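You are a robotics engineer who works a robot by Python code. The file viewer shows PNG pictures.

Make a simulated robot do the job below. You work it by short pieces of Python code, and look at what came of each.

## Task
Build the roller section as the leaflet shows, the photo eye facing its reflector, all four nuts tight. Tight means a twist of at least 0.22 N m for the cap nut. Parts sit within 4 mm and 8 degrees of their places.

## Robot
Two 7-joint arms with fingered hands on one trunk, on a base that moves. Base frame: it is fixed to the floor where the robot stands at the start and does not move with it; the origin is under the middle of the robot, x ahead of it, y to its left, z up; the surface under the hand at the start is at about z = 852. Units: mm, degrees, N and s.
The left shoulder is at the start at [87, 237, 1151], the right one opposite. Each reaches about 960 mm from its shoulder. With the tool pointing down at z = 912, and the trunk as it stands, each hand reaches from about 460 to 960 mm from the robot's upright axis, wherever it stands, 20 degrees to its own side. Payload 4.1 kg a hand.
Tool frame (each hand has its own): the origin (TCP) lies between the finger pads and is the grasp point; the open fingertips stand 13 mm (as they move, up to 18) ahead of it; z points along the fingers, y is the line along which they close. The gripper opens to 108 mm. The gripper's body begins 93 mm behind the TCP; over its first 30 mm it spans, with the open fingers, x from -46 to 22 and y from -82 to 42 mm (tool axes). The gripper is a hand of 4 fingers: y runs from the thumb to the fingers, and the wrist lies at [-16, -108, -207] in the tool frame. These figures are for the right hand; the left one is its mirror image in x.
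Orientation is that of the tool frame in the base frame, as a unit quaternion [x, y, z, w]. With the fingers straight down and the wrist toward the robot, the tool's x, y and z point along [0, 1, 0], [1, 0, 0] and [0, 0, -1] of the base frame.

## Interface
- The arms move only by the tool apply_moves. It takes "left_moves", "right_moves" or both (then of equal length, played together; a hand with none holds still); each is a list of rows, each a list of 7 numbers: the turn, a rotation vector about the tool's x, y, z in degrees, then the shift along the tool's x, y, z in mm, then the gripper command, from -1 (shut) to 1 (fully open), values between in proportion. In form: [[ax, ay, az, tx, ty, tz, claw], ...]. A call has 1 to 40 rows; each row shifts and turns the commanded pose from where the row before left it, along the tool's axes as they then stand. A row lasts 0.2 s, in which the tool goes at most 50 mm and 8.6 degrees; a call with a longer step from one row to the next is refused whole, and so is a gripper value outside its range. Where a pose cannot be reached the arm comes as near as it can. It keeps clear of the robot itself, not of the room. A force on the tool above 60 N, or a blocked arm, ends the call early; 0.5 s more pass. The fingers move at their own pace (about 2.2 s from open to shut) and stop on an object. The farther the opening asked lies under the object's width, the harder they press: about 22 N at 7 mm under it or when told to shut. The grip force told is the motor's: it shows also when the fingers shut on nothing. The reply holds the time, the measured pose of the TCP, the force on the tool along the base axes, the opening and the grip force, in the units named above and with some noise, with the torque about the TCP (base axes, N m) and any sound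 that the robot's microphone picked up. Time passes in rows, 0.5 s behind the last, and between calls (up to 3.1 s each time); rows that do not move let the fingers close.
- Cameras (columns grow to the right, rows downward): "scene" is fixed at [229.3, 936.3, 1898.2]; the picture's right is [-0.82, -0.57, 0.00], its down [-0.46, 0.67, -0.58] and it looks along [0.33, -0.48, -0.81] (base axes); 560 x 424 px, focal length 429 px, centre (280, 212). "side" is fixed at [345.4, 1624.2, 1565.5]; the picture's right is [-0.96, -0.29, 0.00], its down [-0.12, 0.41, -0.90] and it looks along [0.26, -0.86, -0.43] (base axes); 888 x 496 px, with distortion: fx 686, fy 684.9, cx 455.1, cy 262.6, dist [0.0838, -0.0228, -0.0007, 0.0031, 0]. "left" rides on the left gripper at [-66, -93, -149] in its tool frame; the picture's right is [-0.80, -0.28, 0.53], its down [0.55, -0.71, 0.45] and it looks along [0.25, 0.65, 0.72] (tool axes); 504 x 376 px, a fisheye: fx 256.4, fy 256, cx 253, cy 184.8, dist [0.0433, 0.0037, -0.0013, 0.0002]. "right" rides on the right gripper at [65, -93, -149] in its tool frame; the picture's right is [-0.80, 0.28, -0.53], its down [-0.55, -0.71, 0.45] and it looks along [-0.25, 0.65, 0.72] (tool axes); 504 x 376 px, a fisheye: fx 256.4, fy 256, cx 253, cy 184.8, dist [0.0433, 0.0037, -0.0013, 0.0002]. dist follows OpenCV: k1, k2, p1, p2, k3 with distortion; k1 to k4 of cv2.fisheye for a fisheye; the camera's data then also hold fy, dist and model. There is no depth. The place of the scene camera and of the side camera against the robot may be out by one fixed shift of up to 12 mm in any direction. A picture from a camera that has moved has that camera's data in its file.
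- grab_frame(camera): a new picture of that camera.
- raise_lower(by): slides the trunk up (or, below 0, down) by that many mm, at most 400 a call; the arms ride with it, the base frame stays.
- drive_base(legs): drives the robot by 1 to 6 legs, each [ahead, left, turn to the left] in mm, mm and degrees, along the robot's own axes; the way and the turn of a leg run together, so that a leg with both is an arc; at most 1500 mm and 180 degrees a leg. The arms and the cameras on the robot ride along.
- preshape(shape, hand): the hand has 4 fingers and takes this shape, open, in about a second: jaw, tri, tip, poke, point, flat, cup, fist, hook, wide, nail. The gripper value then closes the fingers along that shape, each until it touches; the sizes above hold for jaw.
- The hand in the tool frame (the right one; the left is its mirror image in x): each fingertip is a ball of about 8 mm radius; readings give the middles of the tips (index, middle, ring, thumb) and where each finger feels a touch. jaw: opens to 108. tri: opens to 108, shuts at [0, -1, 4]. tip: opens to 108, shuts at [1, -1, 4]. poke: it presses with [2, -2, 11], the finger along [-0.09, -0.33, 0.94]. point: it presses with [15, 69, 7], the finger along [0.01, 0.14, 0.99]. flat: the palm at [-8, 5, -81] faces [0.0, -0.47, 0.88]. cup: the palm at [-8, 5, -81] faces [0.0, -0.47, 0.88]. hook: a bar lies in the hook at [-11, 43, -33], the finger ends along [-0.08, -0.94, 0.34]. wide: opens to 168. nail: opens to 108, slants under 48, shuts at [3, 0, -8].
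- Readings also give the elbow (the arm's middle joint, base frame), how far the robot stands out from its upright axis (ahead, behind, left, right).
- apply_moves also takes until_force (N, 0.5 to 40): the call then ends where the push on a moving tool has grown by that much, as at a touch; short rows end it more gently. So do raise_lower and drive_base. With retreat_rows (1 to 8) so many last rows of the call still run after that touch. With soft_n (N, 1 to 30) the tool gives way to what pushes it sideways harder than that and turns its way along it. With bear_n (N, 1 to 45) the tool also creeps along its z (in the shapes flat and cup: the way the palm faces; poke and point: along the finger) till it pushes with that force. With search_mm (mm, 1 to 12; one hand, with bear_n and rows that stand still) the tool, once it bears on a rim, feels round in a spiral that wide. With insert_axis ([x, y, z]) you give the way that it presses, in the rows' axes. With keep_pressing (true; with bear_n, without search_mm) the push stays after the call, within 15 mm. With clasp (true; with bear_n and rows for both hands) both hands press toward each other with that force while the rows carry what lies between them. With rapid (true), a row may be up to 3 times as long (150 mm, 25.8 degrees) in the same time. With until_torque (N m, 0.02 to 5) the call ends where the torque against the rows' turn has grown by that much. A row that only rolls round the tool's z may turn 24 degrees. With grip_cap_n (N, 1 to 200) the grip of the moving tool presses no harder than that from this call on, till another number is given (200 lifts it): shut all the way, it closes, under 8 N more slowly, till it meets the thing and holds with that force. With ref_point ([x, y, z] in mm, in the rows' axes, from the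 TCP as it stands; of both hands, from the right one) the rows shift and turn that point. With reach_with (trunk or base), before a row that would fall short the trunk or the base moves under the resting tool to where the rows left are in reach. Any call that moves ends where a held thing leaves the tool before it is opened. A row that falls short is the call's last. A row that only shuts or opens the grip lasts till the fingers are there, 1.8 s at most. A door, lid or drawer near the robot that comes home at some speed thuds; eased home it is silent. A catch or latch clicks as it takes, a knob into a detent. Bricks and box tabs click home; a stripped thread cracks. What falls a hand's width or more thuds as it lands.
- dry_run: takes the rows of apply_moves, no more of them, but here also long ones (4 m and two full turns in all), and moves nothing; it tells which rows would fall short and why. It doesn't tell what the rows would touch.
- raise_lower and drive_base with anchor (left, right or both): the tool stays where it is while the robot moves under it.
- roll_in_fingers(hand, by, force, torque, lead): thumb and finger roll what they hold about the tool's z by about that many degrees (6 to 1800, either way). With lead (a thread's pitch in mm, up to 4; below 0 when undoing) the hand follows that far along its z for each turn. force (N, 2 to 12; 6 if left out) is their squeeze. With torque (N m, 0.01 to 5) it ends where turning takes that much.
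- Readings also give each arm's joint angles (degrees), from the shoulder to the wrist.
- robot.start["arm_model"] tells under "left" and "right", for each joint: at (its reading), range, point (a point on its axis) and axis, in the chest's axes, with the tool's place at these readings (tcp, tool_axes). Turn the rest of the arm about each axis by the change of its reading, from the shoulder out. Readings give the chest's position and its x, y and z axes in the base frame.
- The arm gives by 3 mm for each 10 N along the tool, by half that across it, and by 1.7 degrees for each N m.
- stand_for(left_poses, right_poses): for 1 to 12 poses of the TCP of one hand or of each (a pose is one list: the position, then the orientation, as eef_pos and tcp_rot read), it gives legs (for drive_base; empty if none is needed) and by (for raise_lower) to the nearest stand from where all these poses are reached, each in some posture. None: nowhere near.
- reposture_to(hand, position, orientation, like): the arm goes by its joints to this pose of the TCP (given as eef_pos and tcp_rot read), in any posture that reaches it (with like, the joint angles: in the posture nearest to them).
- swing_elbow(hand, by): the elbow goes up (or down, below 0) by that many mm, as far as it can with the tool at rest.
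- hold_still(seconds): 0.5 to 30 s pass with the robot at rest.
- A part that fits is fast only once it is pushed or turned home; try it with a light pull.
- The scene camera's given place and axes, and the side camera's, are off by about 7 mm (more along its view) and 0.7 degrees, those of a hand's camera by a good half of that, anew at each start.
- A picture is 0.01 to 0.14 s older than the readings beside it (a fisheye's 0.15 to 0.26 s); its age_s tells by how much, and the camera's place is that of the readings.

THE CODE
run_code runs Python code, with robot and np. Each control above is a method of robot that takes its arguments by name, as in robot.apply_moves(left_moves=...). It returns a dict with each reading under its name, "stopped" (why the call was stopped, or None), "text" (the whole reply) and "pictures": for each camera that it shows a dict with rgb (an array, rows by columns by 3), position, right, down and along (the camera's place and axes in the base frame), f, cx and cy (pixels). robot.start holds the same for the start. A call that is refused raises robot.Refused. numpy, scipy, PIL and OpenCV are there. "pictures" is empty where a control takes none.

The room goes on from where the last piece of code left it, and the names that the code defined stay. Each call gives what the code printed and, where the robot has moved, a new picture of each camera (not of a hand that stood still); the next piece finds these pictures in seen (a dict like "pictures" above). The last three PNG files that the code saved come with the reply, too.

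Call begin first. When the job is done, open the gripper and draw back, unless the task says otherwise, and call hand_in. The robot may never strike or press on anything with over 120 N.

Request:
begin()

```text
The code runs in /workdir/runs/start0.
time: 0.0
left_eef_pos: [543.4, 430.4, 1202.8]
left_tcp_rot: [0.707, 0.707, -0.002, -0.001]
left_wrist_force: [-0.3, -0.6, -0.1]
left_ft_torque: [-0.02, -0.01, -0.02]
left_finger_gap: 107.3
left_grip_force: 0.1
left_shape: jaw
left_fingertips: [[-8.5, 60.6, 3.7], [10.2, 61.5, 4.2], [27.1, 62.2, -0.1], [6.6, -61.4, 1.8]]
left_joint angles: [49.9, 87.0, -6.4, 118.9, 86.9, -97.2, 43.0]
left_elbow: [211.1, 598.9, 1195.5]
right_eef_pos: [559.7, -53.0, 1160.0]
right_tcp_rot: [0.707, 0.707, -0.002, 0.0]
right_wrist_force: [0.9, -0.1, 0.8]
right_ft_torque: [-0.02, 0.03, 0.02]
right_finger_gap: 107.6
right_grip_force: 0.0
right_shape: jaw
right_fingertips: [[9.0, 59.9, 3.7], [-9.8, 61.0, 3.7], [-28.2, 62.7, -0.5], [-6.8, -61.7, 1.5]]
right_joint angles: [99.3, 50.8, -56.1, 104.0, -103.6, 98.9, -108.2]
right_elbow: [416.5, -390.9, 1291.3]
trunk travel left (down, up): [-650.0, 290.0]
robot x, y, heading: [3.0, 1.4, 0.0]
stands out: [641.0, 289.0, 676.0, 461.0]
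chest position: [3.8, 1.2, 1144.0]
chest axes: [[1.0, 0.0, -0.0038], [0.0, 1.0, -0.0013], [0.0038, 0.0013, 1.0]]
at 0 s; pictures: scene, right, left, side
```

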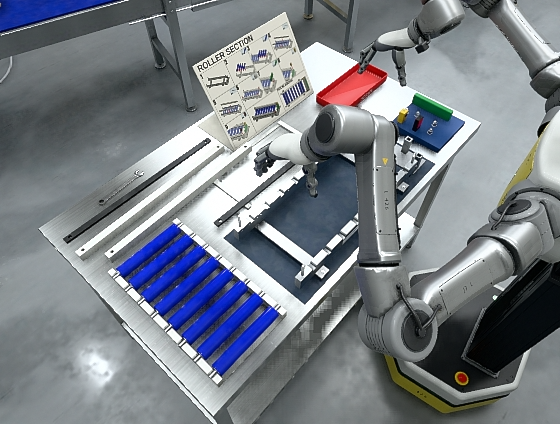

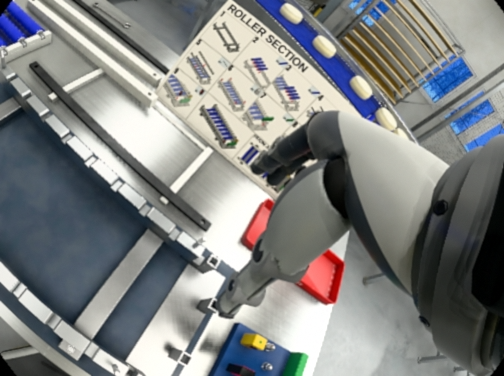

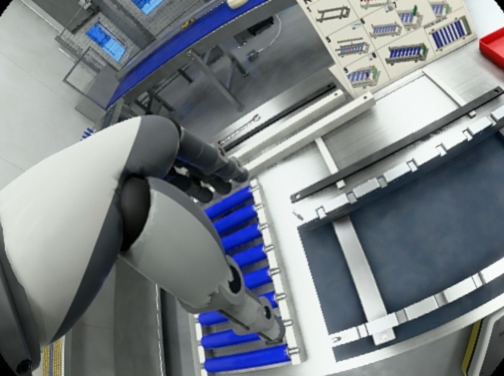

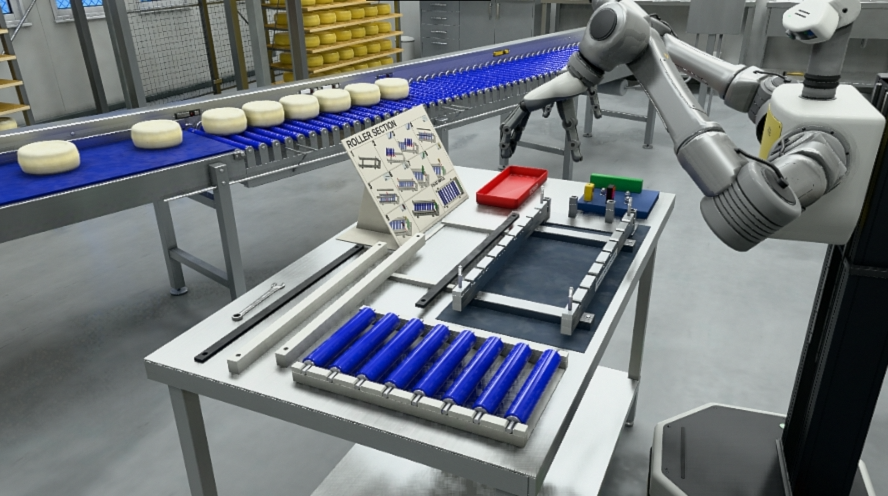

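```python
import numpy as np, cv2, time
from PIL import Image
print(robot.start.keys())
for k,v in robot.start['pictures'].items():
    print(k, {a:(b if a!='rgb' else b.shape) for a,b in v.items()})
print(robot.start['arm_model'])
def crop(pic, box, s=4, name='c.png'):
    rgb = pic['rgb'] if isinstance(pic, dict) else pic
    x0,y0,x1,y1 = box
    im = Image.fromarray(np.asarray(rgb).astype(np.uint8)).crop(box).resize((int((x1-x0)*s), int((y1-y0)*s)), Image.LANCZOS)
    im.save(name)
    return im
P=robot.start['pictures']
crop(P['right'],(140,0,360,200),5,'a.png')
crop(P['side'],(330,90,680,360),4,'b.png')
crop(P['scene'],(20,0,500,424),3,'c.png')
```

```text
dict_keys(['stopped', 'text', 'time', 'left_eef_pos', 'left_tcp_rot', 'left_wrist_force', 'left_ft_torque', 'left_finger_gap', 'left_grip_force', 'left_shape', 'left_fingertips', 'left_joint angles', 'left_elbow', 'right_eef_pos', 'right_tcp_rot', 'right_wrist_force', 'right_ft_torque', 'right_finger_gap', 'right_grip_force', 'right_shape', 'right_fingertips', 'right_joint angles', 'right_elbow', 'trunk travel left (down, up)', 'robot x, y, heading', 'stands out', 'chest position', 'chest axes', 'pictures', 'arm_model'])
scene {'position': array([ 229.3,  936.3, 1898.2]), 'right': array([-0.824 , -0.5666,  0.    ]), 'down': array([-0.4599,  0.6688, -0.5842]), 'along': array([ 0.331 , -0.4814, -0.8116]), 'f': 429.0, 'cx': 280.0, 'cy': 212.0, 'age_s': 0.033, 'rgb': (424, 560, 3)}
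right {'position': array([ 466.4,   11.3, 1307.3]), 'right': array([ 0.2828, -0.7976,  0.5328]), 'down': array([-0.7062, -0.5491, -0.4471]), 'along': array([ 0.6492, -0.2498, -0.7185]), 'f': 256.4, 'cx': 253.0, 'cy': 184.8, 'fy': 256.0, 'dist': array([ 0.0433,  0.0037, -0.0013,  0.0002]), 'model': 'fisheye', 'age_s': 0.228, 'rgb': (376, 504, 3)}
left {'position': array([ 449.7,  365.2, 1351.5]), 'right': array([-0.2847, -0.7979, -0.5313]), 'down': array([-0.7071,  0.549 , -0.4457]), 'along': array([ 0.6473,  0.2488, -0.7205]), 'f': 256.4, 'cx': 253.0, 'cy': 184.8, 'fy': 256.0, 'dist': array([ 0.0433,  0.0037, -0.0013,  0.0002]), 'model': 'fisheye', 'age_s': 0.217, 'rgb': (376, 504, 3)}
side {'position': array([ 345.4, 1624.2, 1565.5]), 'right': array([-0.9574, -0.2889,  0.    ]), 'down': array([-0.1243,  0.4121, -0.9026]), 'along': array([ 0.2607, -0.8641, -0.4305]), 'f': 686.0, 'cx': 455.1, 'cy': 262.6, 'fy': 684.9, 'dist': array([ 0.0838, -0.0228, -0.0007,  0.0031,  0.    ]), 'model': 'radial', 'age_s': 0.044, 'rgb': (496, 888, 3)}
{'left': {'at': [49.87, 86.98, -6.35, 118.92, 86.87, -97.25, 42.99], 'range': [[-66.0, 170.0], [-23.0, 147.0], [-147.0, 147.0], [2.0, 144.0], [-164.0, 164.0], [-115.0, 115.0], [-172.0, 172.0]], 'point': [[65.7, 164.1, 0.8], [82.3, 235.4, 8.3], [112.6, 346.0, 16.0], [206.0, 596.2, 54.5], [277.1, 547.5, 123.3], [424.7, 443.2, 271.4], [458.1, 443.2, 227.7]], 'axis': [[0.0011, -0.9549, -0.2968], [0.6418, -0.2269, 0.7325], [-0.2638, -0.9622, -0.0669], [0.6446, -0.1243, -0.7544], [-0.5005, 0.6772, -0.5393], [-0.5419, -0.7309, -0.4149], [-0.6066, -0.0016, 0.795]], 'slides': [False, False, False, False, False, False, False], 'tcp': [534.2, 427.3, 65.1], 'tool_axes': [[-0.0003, 1.0, 0.0017], [1.0, 0.0003, 0.006], [0.006, 0.0017, -1.0]]}, 'right': {'at':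 [99.34, 50.76, -56.11, 104.04, -103.63, 98.9, -108.19], 'range': [[-66.0, 170.0], [-23.0, 147.0], [-147.0, 147.0], [2.0, 144.0], [-164.0, 164.0], [-115.0, 115.0], [-172.0, 172.0]], 'point': [[65.7, -167.2, 0.3], [87.1, -233.3, 24.5], [181.4, -289.5, 58.3], [412.8, -393.8, 149.9], [456.7, -303.2, 194.8], [441.4, -72.2, 227.2], [474.7, -72.1, 183.5]], 'axis': [[-0.0011, -0.9557, 0.2942], [0.1657, -0.2904, -0.9425], [0.8211, -0.4887, 0.295], [-0.4422, -0.2177, 0.8701], [0.151, 0.9382, 0.3115], [-0.755, 0.3128, -0.5762], [0.607, 0.0013, -0.7947]], 'slides': [False, False, False, False, False, False, False], 'tcp': [550.9, -55.7, 21.0], 'tool_axes': [[-0.0003, 1.0, 0.0014], [1.0, 0.0003, 0.0066], [0.0066, 0.0015, -1.0]]}}
at 0 s; pictures: a.png, b.png, c.png
```

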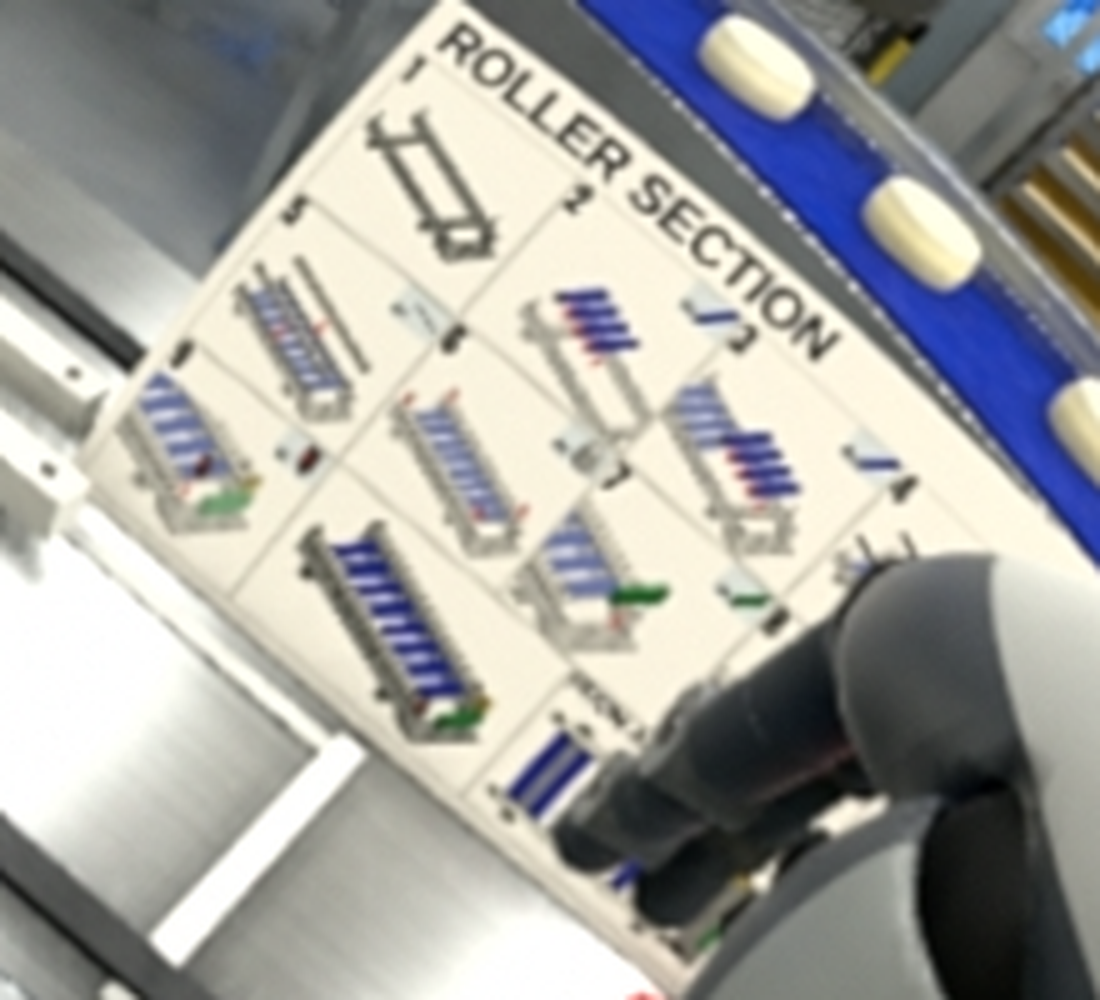

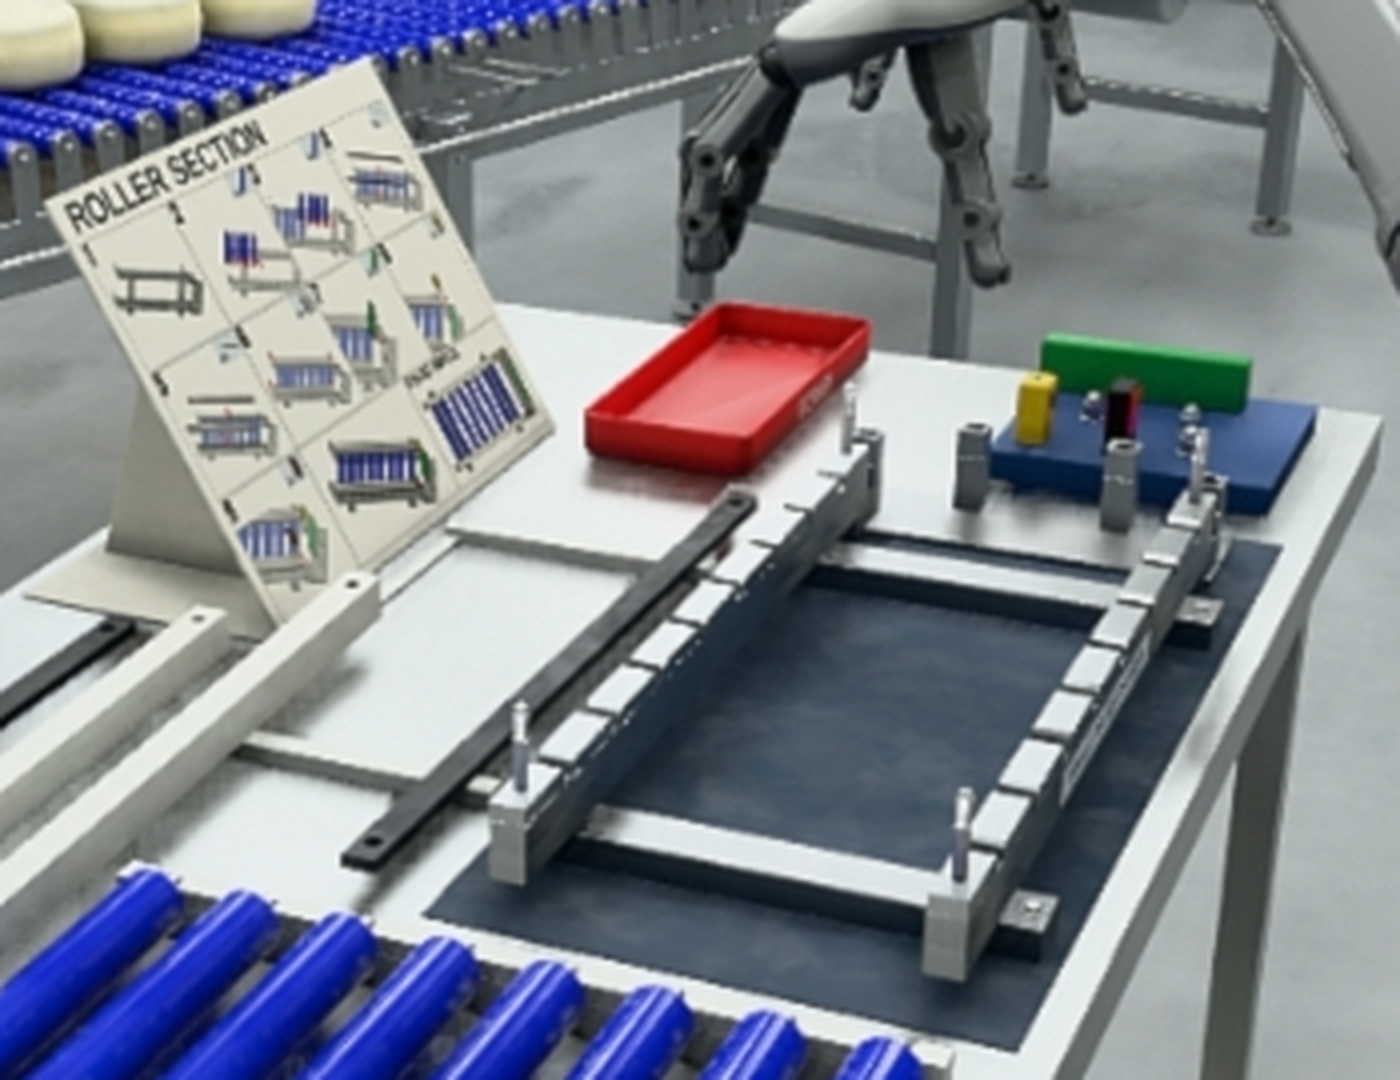

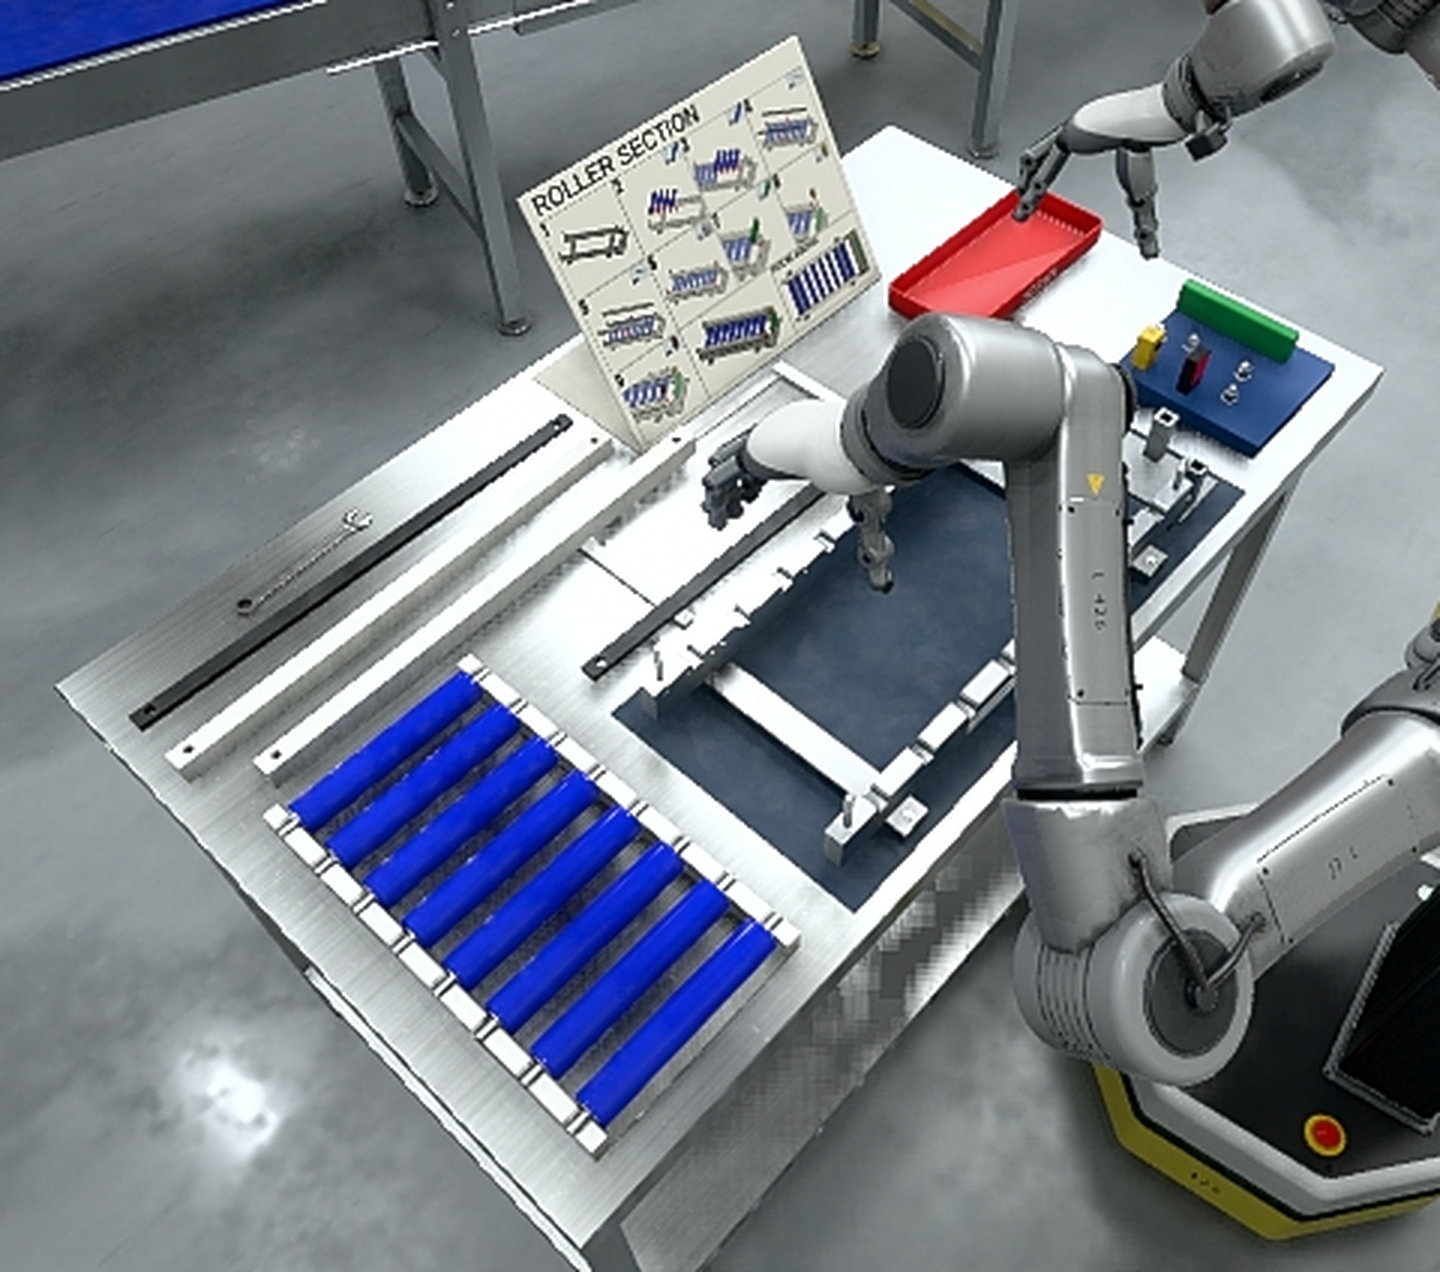

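```python
from scipy.spatial.transform import Rotation as Rot, Slerp
from scipy.optimize import least_squares
np.set_printoptions(precision=2, suppress=True, linewidth=160)
def camR(p):
    R=np.array([p['right'],p['down'],p['along']],float)
    u,s,vt=np.linalg.svd(R); return u@vt
def Kof(p): return np.array([[p['f'],0,p['cx']],[0,p.get('fy',p['f']),p['cy']],[0,0,1.]])
def ray(p,uv):
    uv=np.array(uv,float).reshape(-1,1,2)
    m=p.get('model')
    if m=='fisheye':
        xy=(uv.reshape(-1,2)-[p['cx'],p['cy']])/[p['f'],p['fy']]
        td=np.linalg.norm(xy,axis=1); th=td.copy(); k=p['dist']
        for _ in range(15):
            th=td/(1+k[0]*th**2+k[1]*th**4+k[2]*th**6+k[3]*th**8)
        d=np.c_[xy/np.maximum(td,1e-9)[:,None]*np.sin(th)[:,None],np.cos(th)]
    elif m=='radial':
        xy=cv2.undistortPoints(uv,Kof(p),np.array(p['dist'])).reshape(-1,2); d=np.c_[xy,np.ones(len(xy))]
    else:
        xy=(uv.reshape(-1,2)-[p['cx'],p['cy']])/p['f']; d=np.c_[xy,np.ones(len(xy))]
    d=d@camR(p); d/=np.linalg.norm(d,axis=1)[:,None]
    return d[0] if len(d)==1 else d
def proj(p,X):
    X=np.array(X,float); one=X.ndim==1; X=X.reshape(-1,3)
    c=(X-p['position'])@camR(p).T
    m=p.get('model')
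    if m=='fisheye':
        r=np.hypot(c[:,0],c[:,1]); th=np.arctan2(r,c[:,2]); k=p['dist']
        td=th*(1+k[0]*th**2+k[1]*th**4+k[2]*th**6+k[3]*th**8)
        xy=c[:,:2]/np.maximum(r,1e-9)[:,None]*td[:,None]
    else:
        xy=c[:,:2]/c[:,2:3]
        if m=='radial':
            k1,k2,p1,p2,k3=p['dist']; x,y=xy.T; r2=x*x+y*y; f=1+k1*r2+k2*r2**2+k3*r2**3
            xy=np.c_[x*f+2*p1*x*y+p2*(r2+2*x*x), y*f+p1*(r2+2*y*y)+2*p2*x*y]
    uv=xy*[p['f'],p.get('fy',p['f'])]+[p['cx'],p['cy']]
    return uv[0] if one else uv
def onz(p,uv,z):
    d=ray(p,uv); o=np.array(p['position'])
    if d.ndim==1: return o+d*(z-o[2])/d[2]
    return o+d*((z-o[2])/d[:,2])[:,None]
def tri(obs):
    A=np.zeros((3,3));b=np.zeros(3)
    for p,uv in obs:
        d=ray(p,uv);M=np.eye(3)-np.outer(d,d);A+=M;b+=M@p['position']
    X=np.linalg.solve(A,b)
    return X,[np.round(proj(p,X)-uv,1).tolist() for p,uv in obs]
sc,sd=P['scene'],P['side']
def s3(x,y): return (20+x/3-.5,y/3-.5)
def d4(x,y): return (330+x/4-.5,90+y/4-.5)
for n,a,b in [('leaf TL',s3(517,197),d4(45,203)),('leaf TR',s3(797,36),d4(370,57)),('leaf BR',s3(882,275),d4(556,428)),('stud far left top',s3(658,650),d4(521,703)),('stud near left top',s3(849,797),d4(964,788)),('blk hole',s3(599,664),d4(373,843)),('yellow',s3(1153,330),d4(1040,378)),('table corner',s3(1383,370),d4(1383,415)),('mat corner',s3(853,912),d4(1018,1052)),('white hole',s3(677,440),d4(353,583))]:
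    print(n,tri([(sc,a),(sd,b)]))
print(onz(sc,[s3(55,686),s3(890,125),s3(1383,370),s3(585,1250)],852))
```

```text
leaf TL (array([1057.39,  189.57, 1129.5 ]), [[-0.3, -0.3], [0.4, 0.3]])
leaf TR (array([ 990.53, -198.15, 1136.17]), [[-0.5, -0.5], [0.6, 0.4]])
leaf BR (array([ 850.78, -184.13,  882.69]), [[0.1, 0.0], [-0.1, -0.0]])
stud far left top (array([684.53, 465.42, 983.36]), [[-0.3, -0.3], [0.5, 0.3]])
stud near left top (array([467.  , 493.81, 984.44]), [[0.3, 0.2], [-0.4, -0.2]])
blk hole (array([764.74, 463.32, 892.25]), [[-0.0, -0.0], [0.0, 0.0]])
yellow (array([ 514.21, -200.22,  948.45]), [[0.5, 0.4], [-0.7, -0.3]])
table corner (array([ 287.46, -355.22,  890.61]), [[0.6, 0.4], [-0.8, -0.2]])
mat corner (array([431.3 , 531.26, 872.78]), [[0.9, 0.8], [-1.5, -0.6]])
white hole (array([865.97, 205.92, 918.33]), [[-0.2, -0.1], [0.3, 0.2]])
[[1206.69  765.2   852.  ]
 [1032.77 -501.06  852.  ]
 [ 292.16 -405.49  852.  ]
 [ 457.76  862.76  852.  ]]
at 0 s; pictures: none, as the robot has not moved
```

```python
S=dict(robot.start)
GRIP={'left':1.0,'right':1.0}
LOG=[]
def upd(r):
    global S
    S={**S,**{k:v for k,v in r.items() if k!='pictures'}}
    return r
def pose(h): return np.array(S[h+'_eef_pos'],float), Rot.from_quat(S[h+'_tcp_rot'])
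RDOWN=Rot.from_matrix(np.array([[0,1,0],[1,0,0],[0,0,-1]]).T)
def Rz(a): return Rot.from_euler('z',a,degrees=True)
def Rx(a): return Rot.from_euler('x',a,degrees=True)
def Ry(a): return Rot.from_euler('y',a,degrees=True)
def rows_between(p0,R0,p1,R1,g,step=40,astep=7,n=None,ease=False):
    d=np.linalg.norm(p1-p0); a=np.degrees((R0.inv()*R1).magnitude())
    if n is None: n=max(1,int(np.ceil(max(d/step,a/astep))))
    rv=(R0.inv()*R1).as_rotvec()
    rows=[];pp,Rp=p0,R0
    for i in range(1,n+1):
        t=i/n
        p=p0+(p1-p0)*t; R=R0*Rot.from_rotvec(rv*t)
        rows.append([*np.degrees((Rp.inv()*R).as_rotvec()),*Rp.inv().apply(p-pp),g])
        pp,Rp=p,R
    return [[float(x) for x in r] for r in rows]
def path_rows(h,wps,g=None,step=40,astep=7):
    p,R=pose(h); rows=[]
    if g is None: g=GRIP[h]
    for w in wps:
        p1=np.array(w[0],float) if w[0] is not None else p; R1=w[1] if w[1] is not None else R
        rows+=rows_between(p,R,p1,R1,g,step,astep); p,R=p1,R1
    return rows
def brief(h):
    p,R=pose(h)
    e=(R*RDOWN.inv()).as_euler('xyz',degrees=True)
    return f"{h} t={S['time']} pos={p} eul={e} F={S[h+'_wrist_force']} T={S[h+'_ft_torque']} gap={S[h+'_finger_gap']} gf={S[h+'_grip_force']} stop={S['stopped']}"
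def run(h,rows,**kw):
    r=None
    for i in range(0,len(rows),40):
        r=upd(robot.apply_moves(**{h+'_moves':rows[i:i+40]},**kw))
        GRIP[h]=rows[i:i+40][-1][6]
        if r['stopped']: break
    return r
def move(h,p=None,R=None,g=None,step=40,astep=7,quiet=False,**kw):
    r=run(h,path_rows(h,[(p,R)],g,step,astep),**kw)
    if not quiet: print(brief(h))
    return r
def dry(h,wps):
    rows=path_rows(h,wps,step=100,astep=20)
    r=robot.dry_run(**{h+'_moves':rows[:40]})
    return r['text']
CAM={'right':(np.array([65,-93,-149.]),np.array([[-0.80,0.28,-0.53],[-0.55,-0.71,0.45],[-0.25,0.65,0.72]])),'left':(np.array([-66,-93,-149.]),np.array([[-0.80,-0.28,0.53],[0.55,-0.71,0.45],[0.25,0.65,0.72]]))}
for h in ['left','right']:
    p,R=pose(h); pc=P[h]
    CAM[h]=(R.inv().apply(pc['position']-p), R.inv().apply(camR(pc)))
    print(CAM[h])
# test
Rt=Rz(-8)*Ry(-25)*RDOWN
print(Rt.as_matrix())
print(dry('right',[([800,-80,1080],Rt)]))
```

```text
(array([ -65.41,  -94.33, -148.21]), array([[-0.8 , -0.28,  0.53],
       [ 0.55, -0.71,  0.45],
       [ 0.25,  0.65,  0.72]]))
(array([  63.88,  -93.72, -147.22]), array([[-0.8 ,  0.28, -0.53],
       [-0.55, -0.7 ,  0.45],
       [-0.25,  0.65,  0.72]]))
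[[ 0.14  0.9   0.42]
 [ 0.99 -0.13 -0.06]
 [ 0.    0.42 -0.91]]
every row is in reach
right fingertips at the last pose, as now bent (base frame): [[857.0, -80.0, 1103.0], [855.0, -98.0, 1104.0], [851.0, -116.0, 1107.0], [744.0, -80.0, 1053.0]]
at 0 s; pictures: scene, side
```

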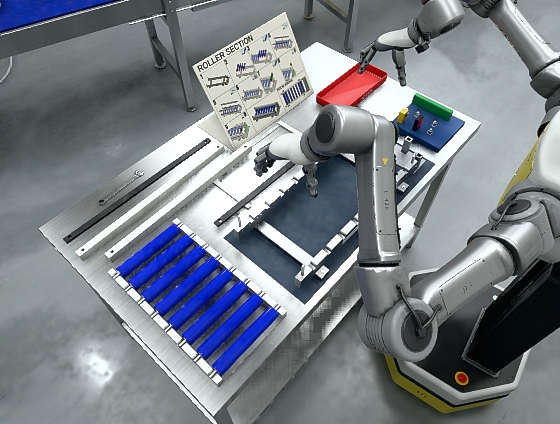

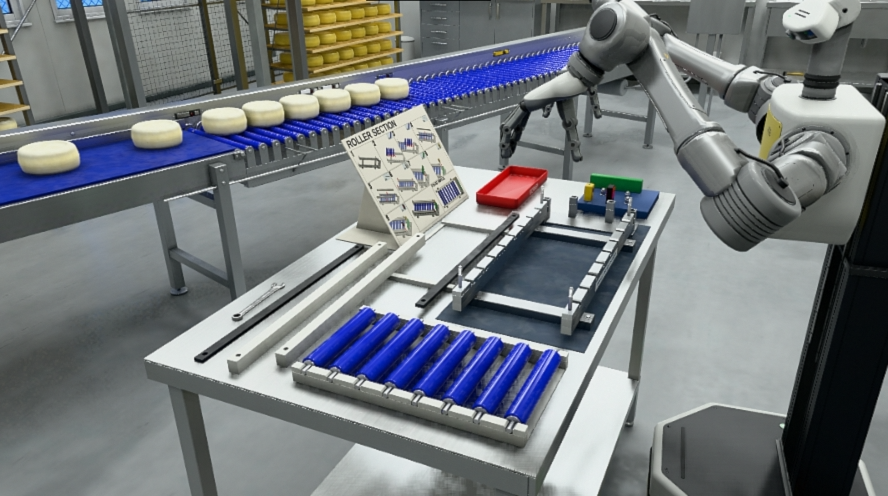

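```python
r=upd(robot.preshape(shape='fist',hand='right')); print(r['text'])
Rt=Rz(-8)*Ry(-15)*RDOWN
r=move('right',[815,-70,1050],Rt)
print(r['text'])
def pic(h):
    r=robot.grab_frame(camera=h); upd(r); p=r['pictures'][h]; return p
def rect(p,center,ex,ey,w,h,res=2.0,name=None,interp=cv2.INTER_CUBIC):
    # orthographic rectified view of a plane; res px per mm
    W,H=int(w*res),int(h*res)
    u=(np.arange(W)+.5)/res-w/2; v=(np.arange(H)+.5)/res-h/2
    U,V=np.meshgrid(u,v)
    X=np.array(center,float)+U[...,None]*np.array(ex)+V[...,None]*np.array(ey)
    uv=proj(p,X.reshape(-1,3)).reshape(H,W,2).astype(np.float32)
    im=cv2.remap(np.asarray(p['rgb']).astype(np.uint8),uv[...,0],uv[...,1],interp)
    if name: Image.fromarray(im).save(name)
    return im
pr=pic('right')
LC=np.array([950,0,990.]); LEX=np.array([-0.15,-0.989,0]); LEY=np.array([-0.48*0.989,0.48*0.15,-0.877])
rect(pr,LC,LEX,LEY,460,340,3,'a.png')
```

```text
time: 1.6
left_eef_pos: [543.0, 430.4, 1202.6]
left_tcp_rot: [0.707, 0.707, -0.002, -0.001]
left_wrist_force: [-1.3, 0.7, 0.4]
left_ft_torque: [-0.04, -0.07, 0.0]
left_finger_gap: 107.3
left_grip_force: 0.1
left_shape: jaw
left_fingertips: [[-8.5, 60.6, 3.7], [10.2, 61.5, 4.2], [27.1, 62.2, -0.1], [6.6, -61.4, 1.8]]
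left_joint angles: [49.8, 87.0, -6.3, 118.9, 87.0, -97.3, 43.0]
left_elbow: [211.1, 598.9, 1195.5]
right_eef_pos: [559.4, -52.9, 1159.8]
right_tcp_rot: [0.707, 0.707, -0.002, 0.0]
right_wrist_force: [-0.5, -0.5, -0.9]
right_ft_torque: [-0.01, -0.03, 0.0]
right_finger_gap: 0.0
right_grip_force: 0.1
right_shape: fist
right_fingertips: [[8.9, 15.9, -19.3], [-10.6, -8.0, -55.3], [-27.4, -10.8, -63.9], [10.6, 23.6, -30.4]]
right_joint angles: [99.4, 50.7, -56.1, 104.0, -103.6, 99.0, -108.2]
right_elbow: [416.5, -390.9, 1291.3]
trunk travel left (down, up): [-650.0, 290.0]
robot x, y, heading: [3.0, 1.4, 0.0]
stands out: [625.0, 289.0, 676.0, 461.0]
chest position: [3.7, 1.2, 1144.0]
chest axes: [[1.0, 0.0, -0.0037], [0.0, 1.0, -0.0013], [0.0037, 0.0013, 1.0]]
right t=4.2 pos=[ 816.5  -72.7 1051.9] eul=[  0.29 -15.3   -8.22] F=[-0.3, 0.3, 0.2] T=[-0.02, -0.02, -0.02] gap=0.0 gf=0.1 stop=None
time: 4.2
left_eef_pos: [542.9, 430.2, 1202.8]
left_tcp_rot: [0.707, 0.707, -0.002, -0.001]
left_wrist_force: [0.4, 0.3, -0.6]
left_ft_torque: [-0.01, 0.01, -0.01]
left_finger_gap: 107.3
left_grip_force: 0.1
left_shape: jaw
left_fingertips: [[-8.5, 60.6, 3.7], [10.2, 61.5, 4.2], [27.1, 62.2, -0.1], [6.6, -61.4, 1.8]]
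left_joint angles: [49.8, 87.1, -6.2, 119.0, 87.0, -97.3, 43.1]
left_elbow: [211.1, 598.9, 1195.5]
right_eef_pos: [816.5, -72.7, 1051.9]
right_tcp_rot: [0.749, 0.649, 0.089, 0.099]
right_wrist_force: [-0.3, 0.3, 0.2]
right_ft_torque: [-0.02, -0.02, -0.02]
right_finger_gap: 0.0
right_grip_force: 0.1
right_shape: fist
right_fingertips: [[8.6, 14.4, -17.0], [-11.4, -8.0, -62.0], [-27.2, -9.5, -67.8], [9.0, 20.9, -29.8]]
right_joint angles: [90.9, 39.2, -66.8, 72.2, -131.3, 73.0, -116.2]
right_elbow: [457.4, -338.7, 1216.0]
right joints allow a turn about the tool's z of: [80.0, -40.0]
trunk travel left (down, up): [-650.0, 290.0]
robot x, y, heading: [3.0, 1.4, 0.0]
stands out: [867.0, 289.0, 676.0, 412.0]
chest position: [4.2, 1.2, 1144.0]
chest axes: [[1.0, 0.0, -0.0041], [0.0, 1.0, -0.0013], [0.0041, 0.0013, 1.0]]
at 4 s; pictures: scene, right, side, a.png
```

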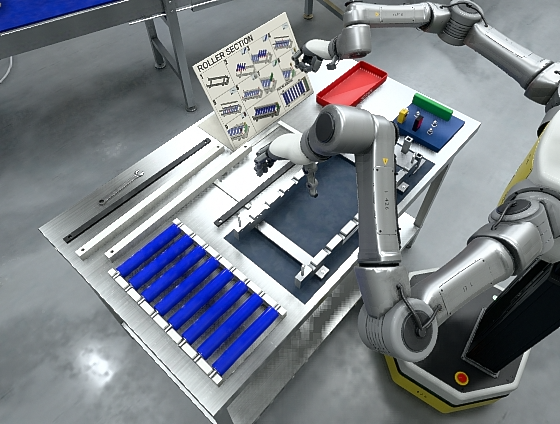

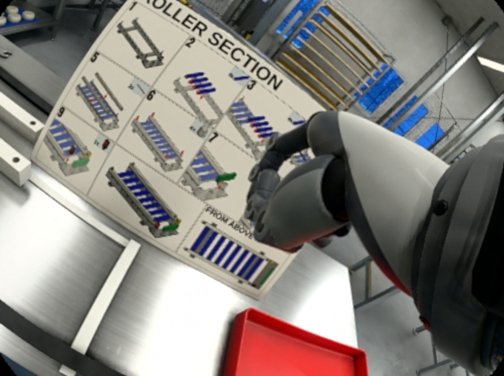

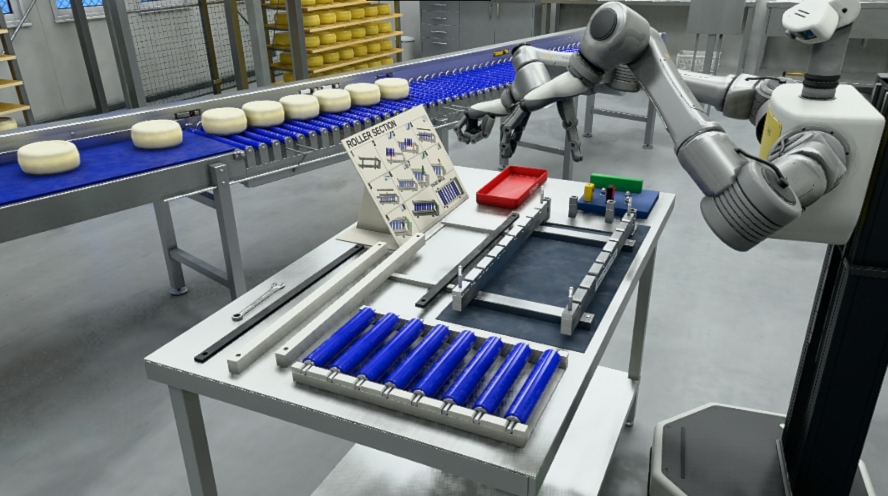

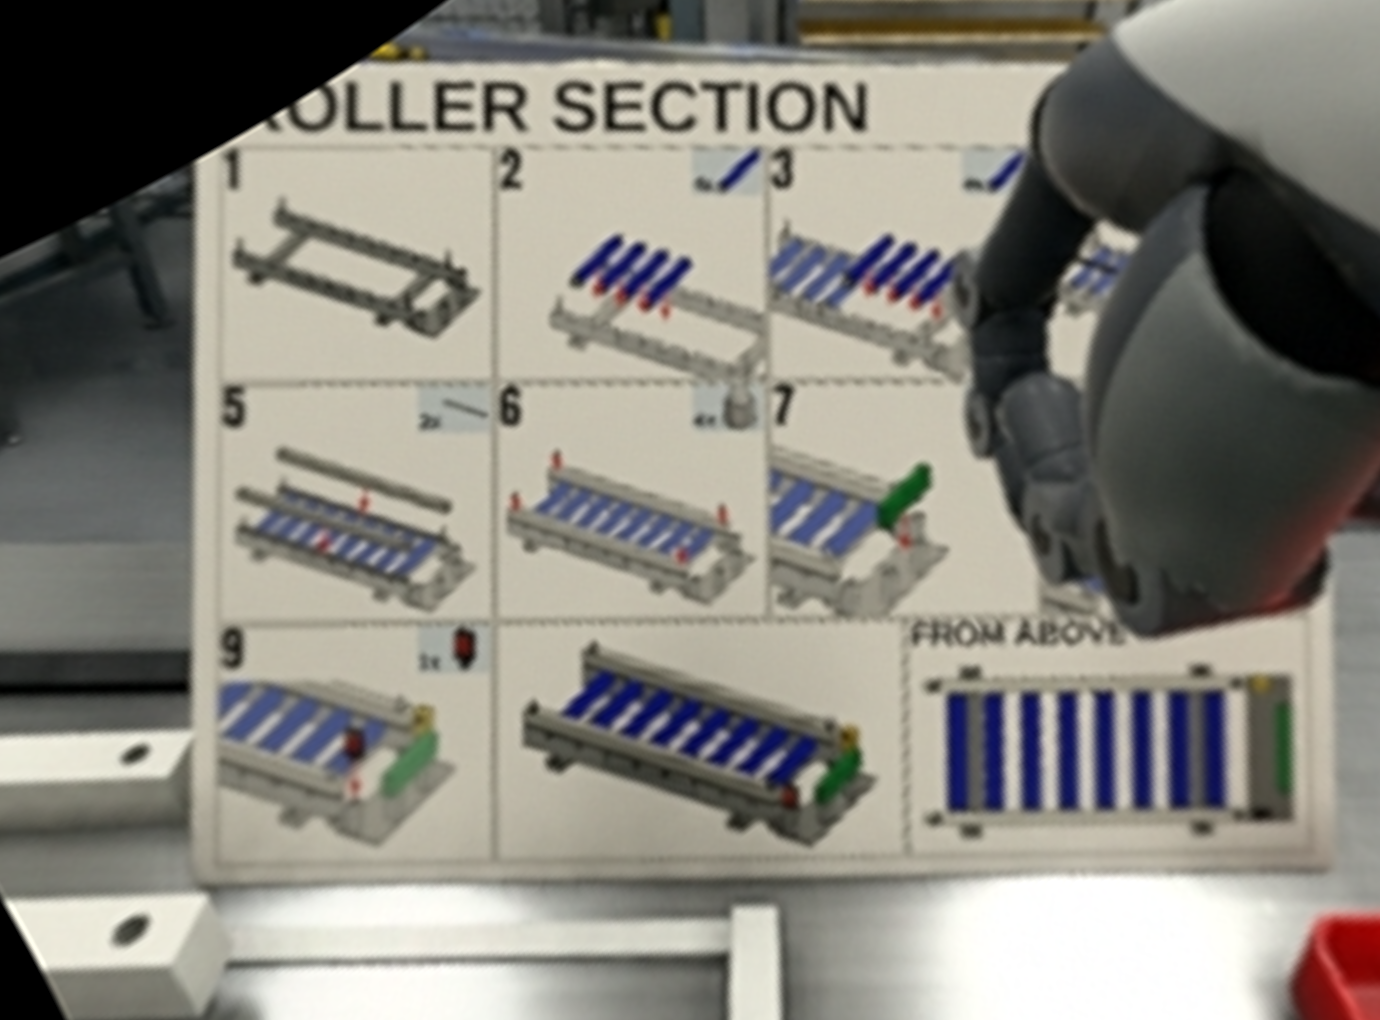

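```python
r=move('right',[835,-215,1030],Rt)
pr2=pic('right')
rect(pr2,LC+LEX*90,LEX,LEY,260,300,5,'a.png')
r=move('right',[815,-150,980],Rt)
pr3=pic('right')
rect(pr3,LC+LEX*40+LEY*50,LEX,LEY,340,220,4.5,'b.png')
```

```text
right t=6.2 pos=[ 833.3 -213.6 1029.1] eul=[ -0.25 -14.76  -7.57] F=[0.2, 0.8, 0.8] T=[-0.02, 0.0, -0.01] gap=0.0 gf=0.0 stop=None
right t=7.3 pos=[ 815.6 -149.2  979.3] eul=[  0.13 -15.15  -8.36] F=[-0.1, 0.0, -0.4] T=[0.04, 0.01, 0.01] gap=0.0 gf=0.1 stop=None
at 7 s; pictures: scene, right, side, a.png, b.png
```

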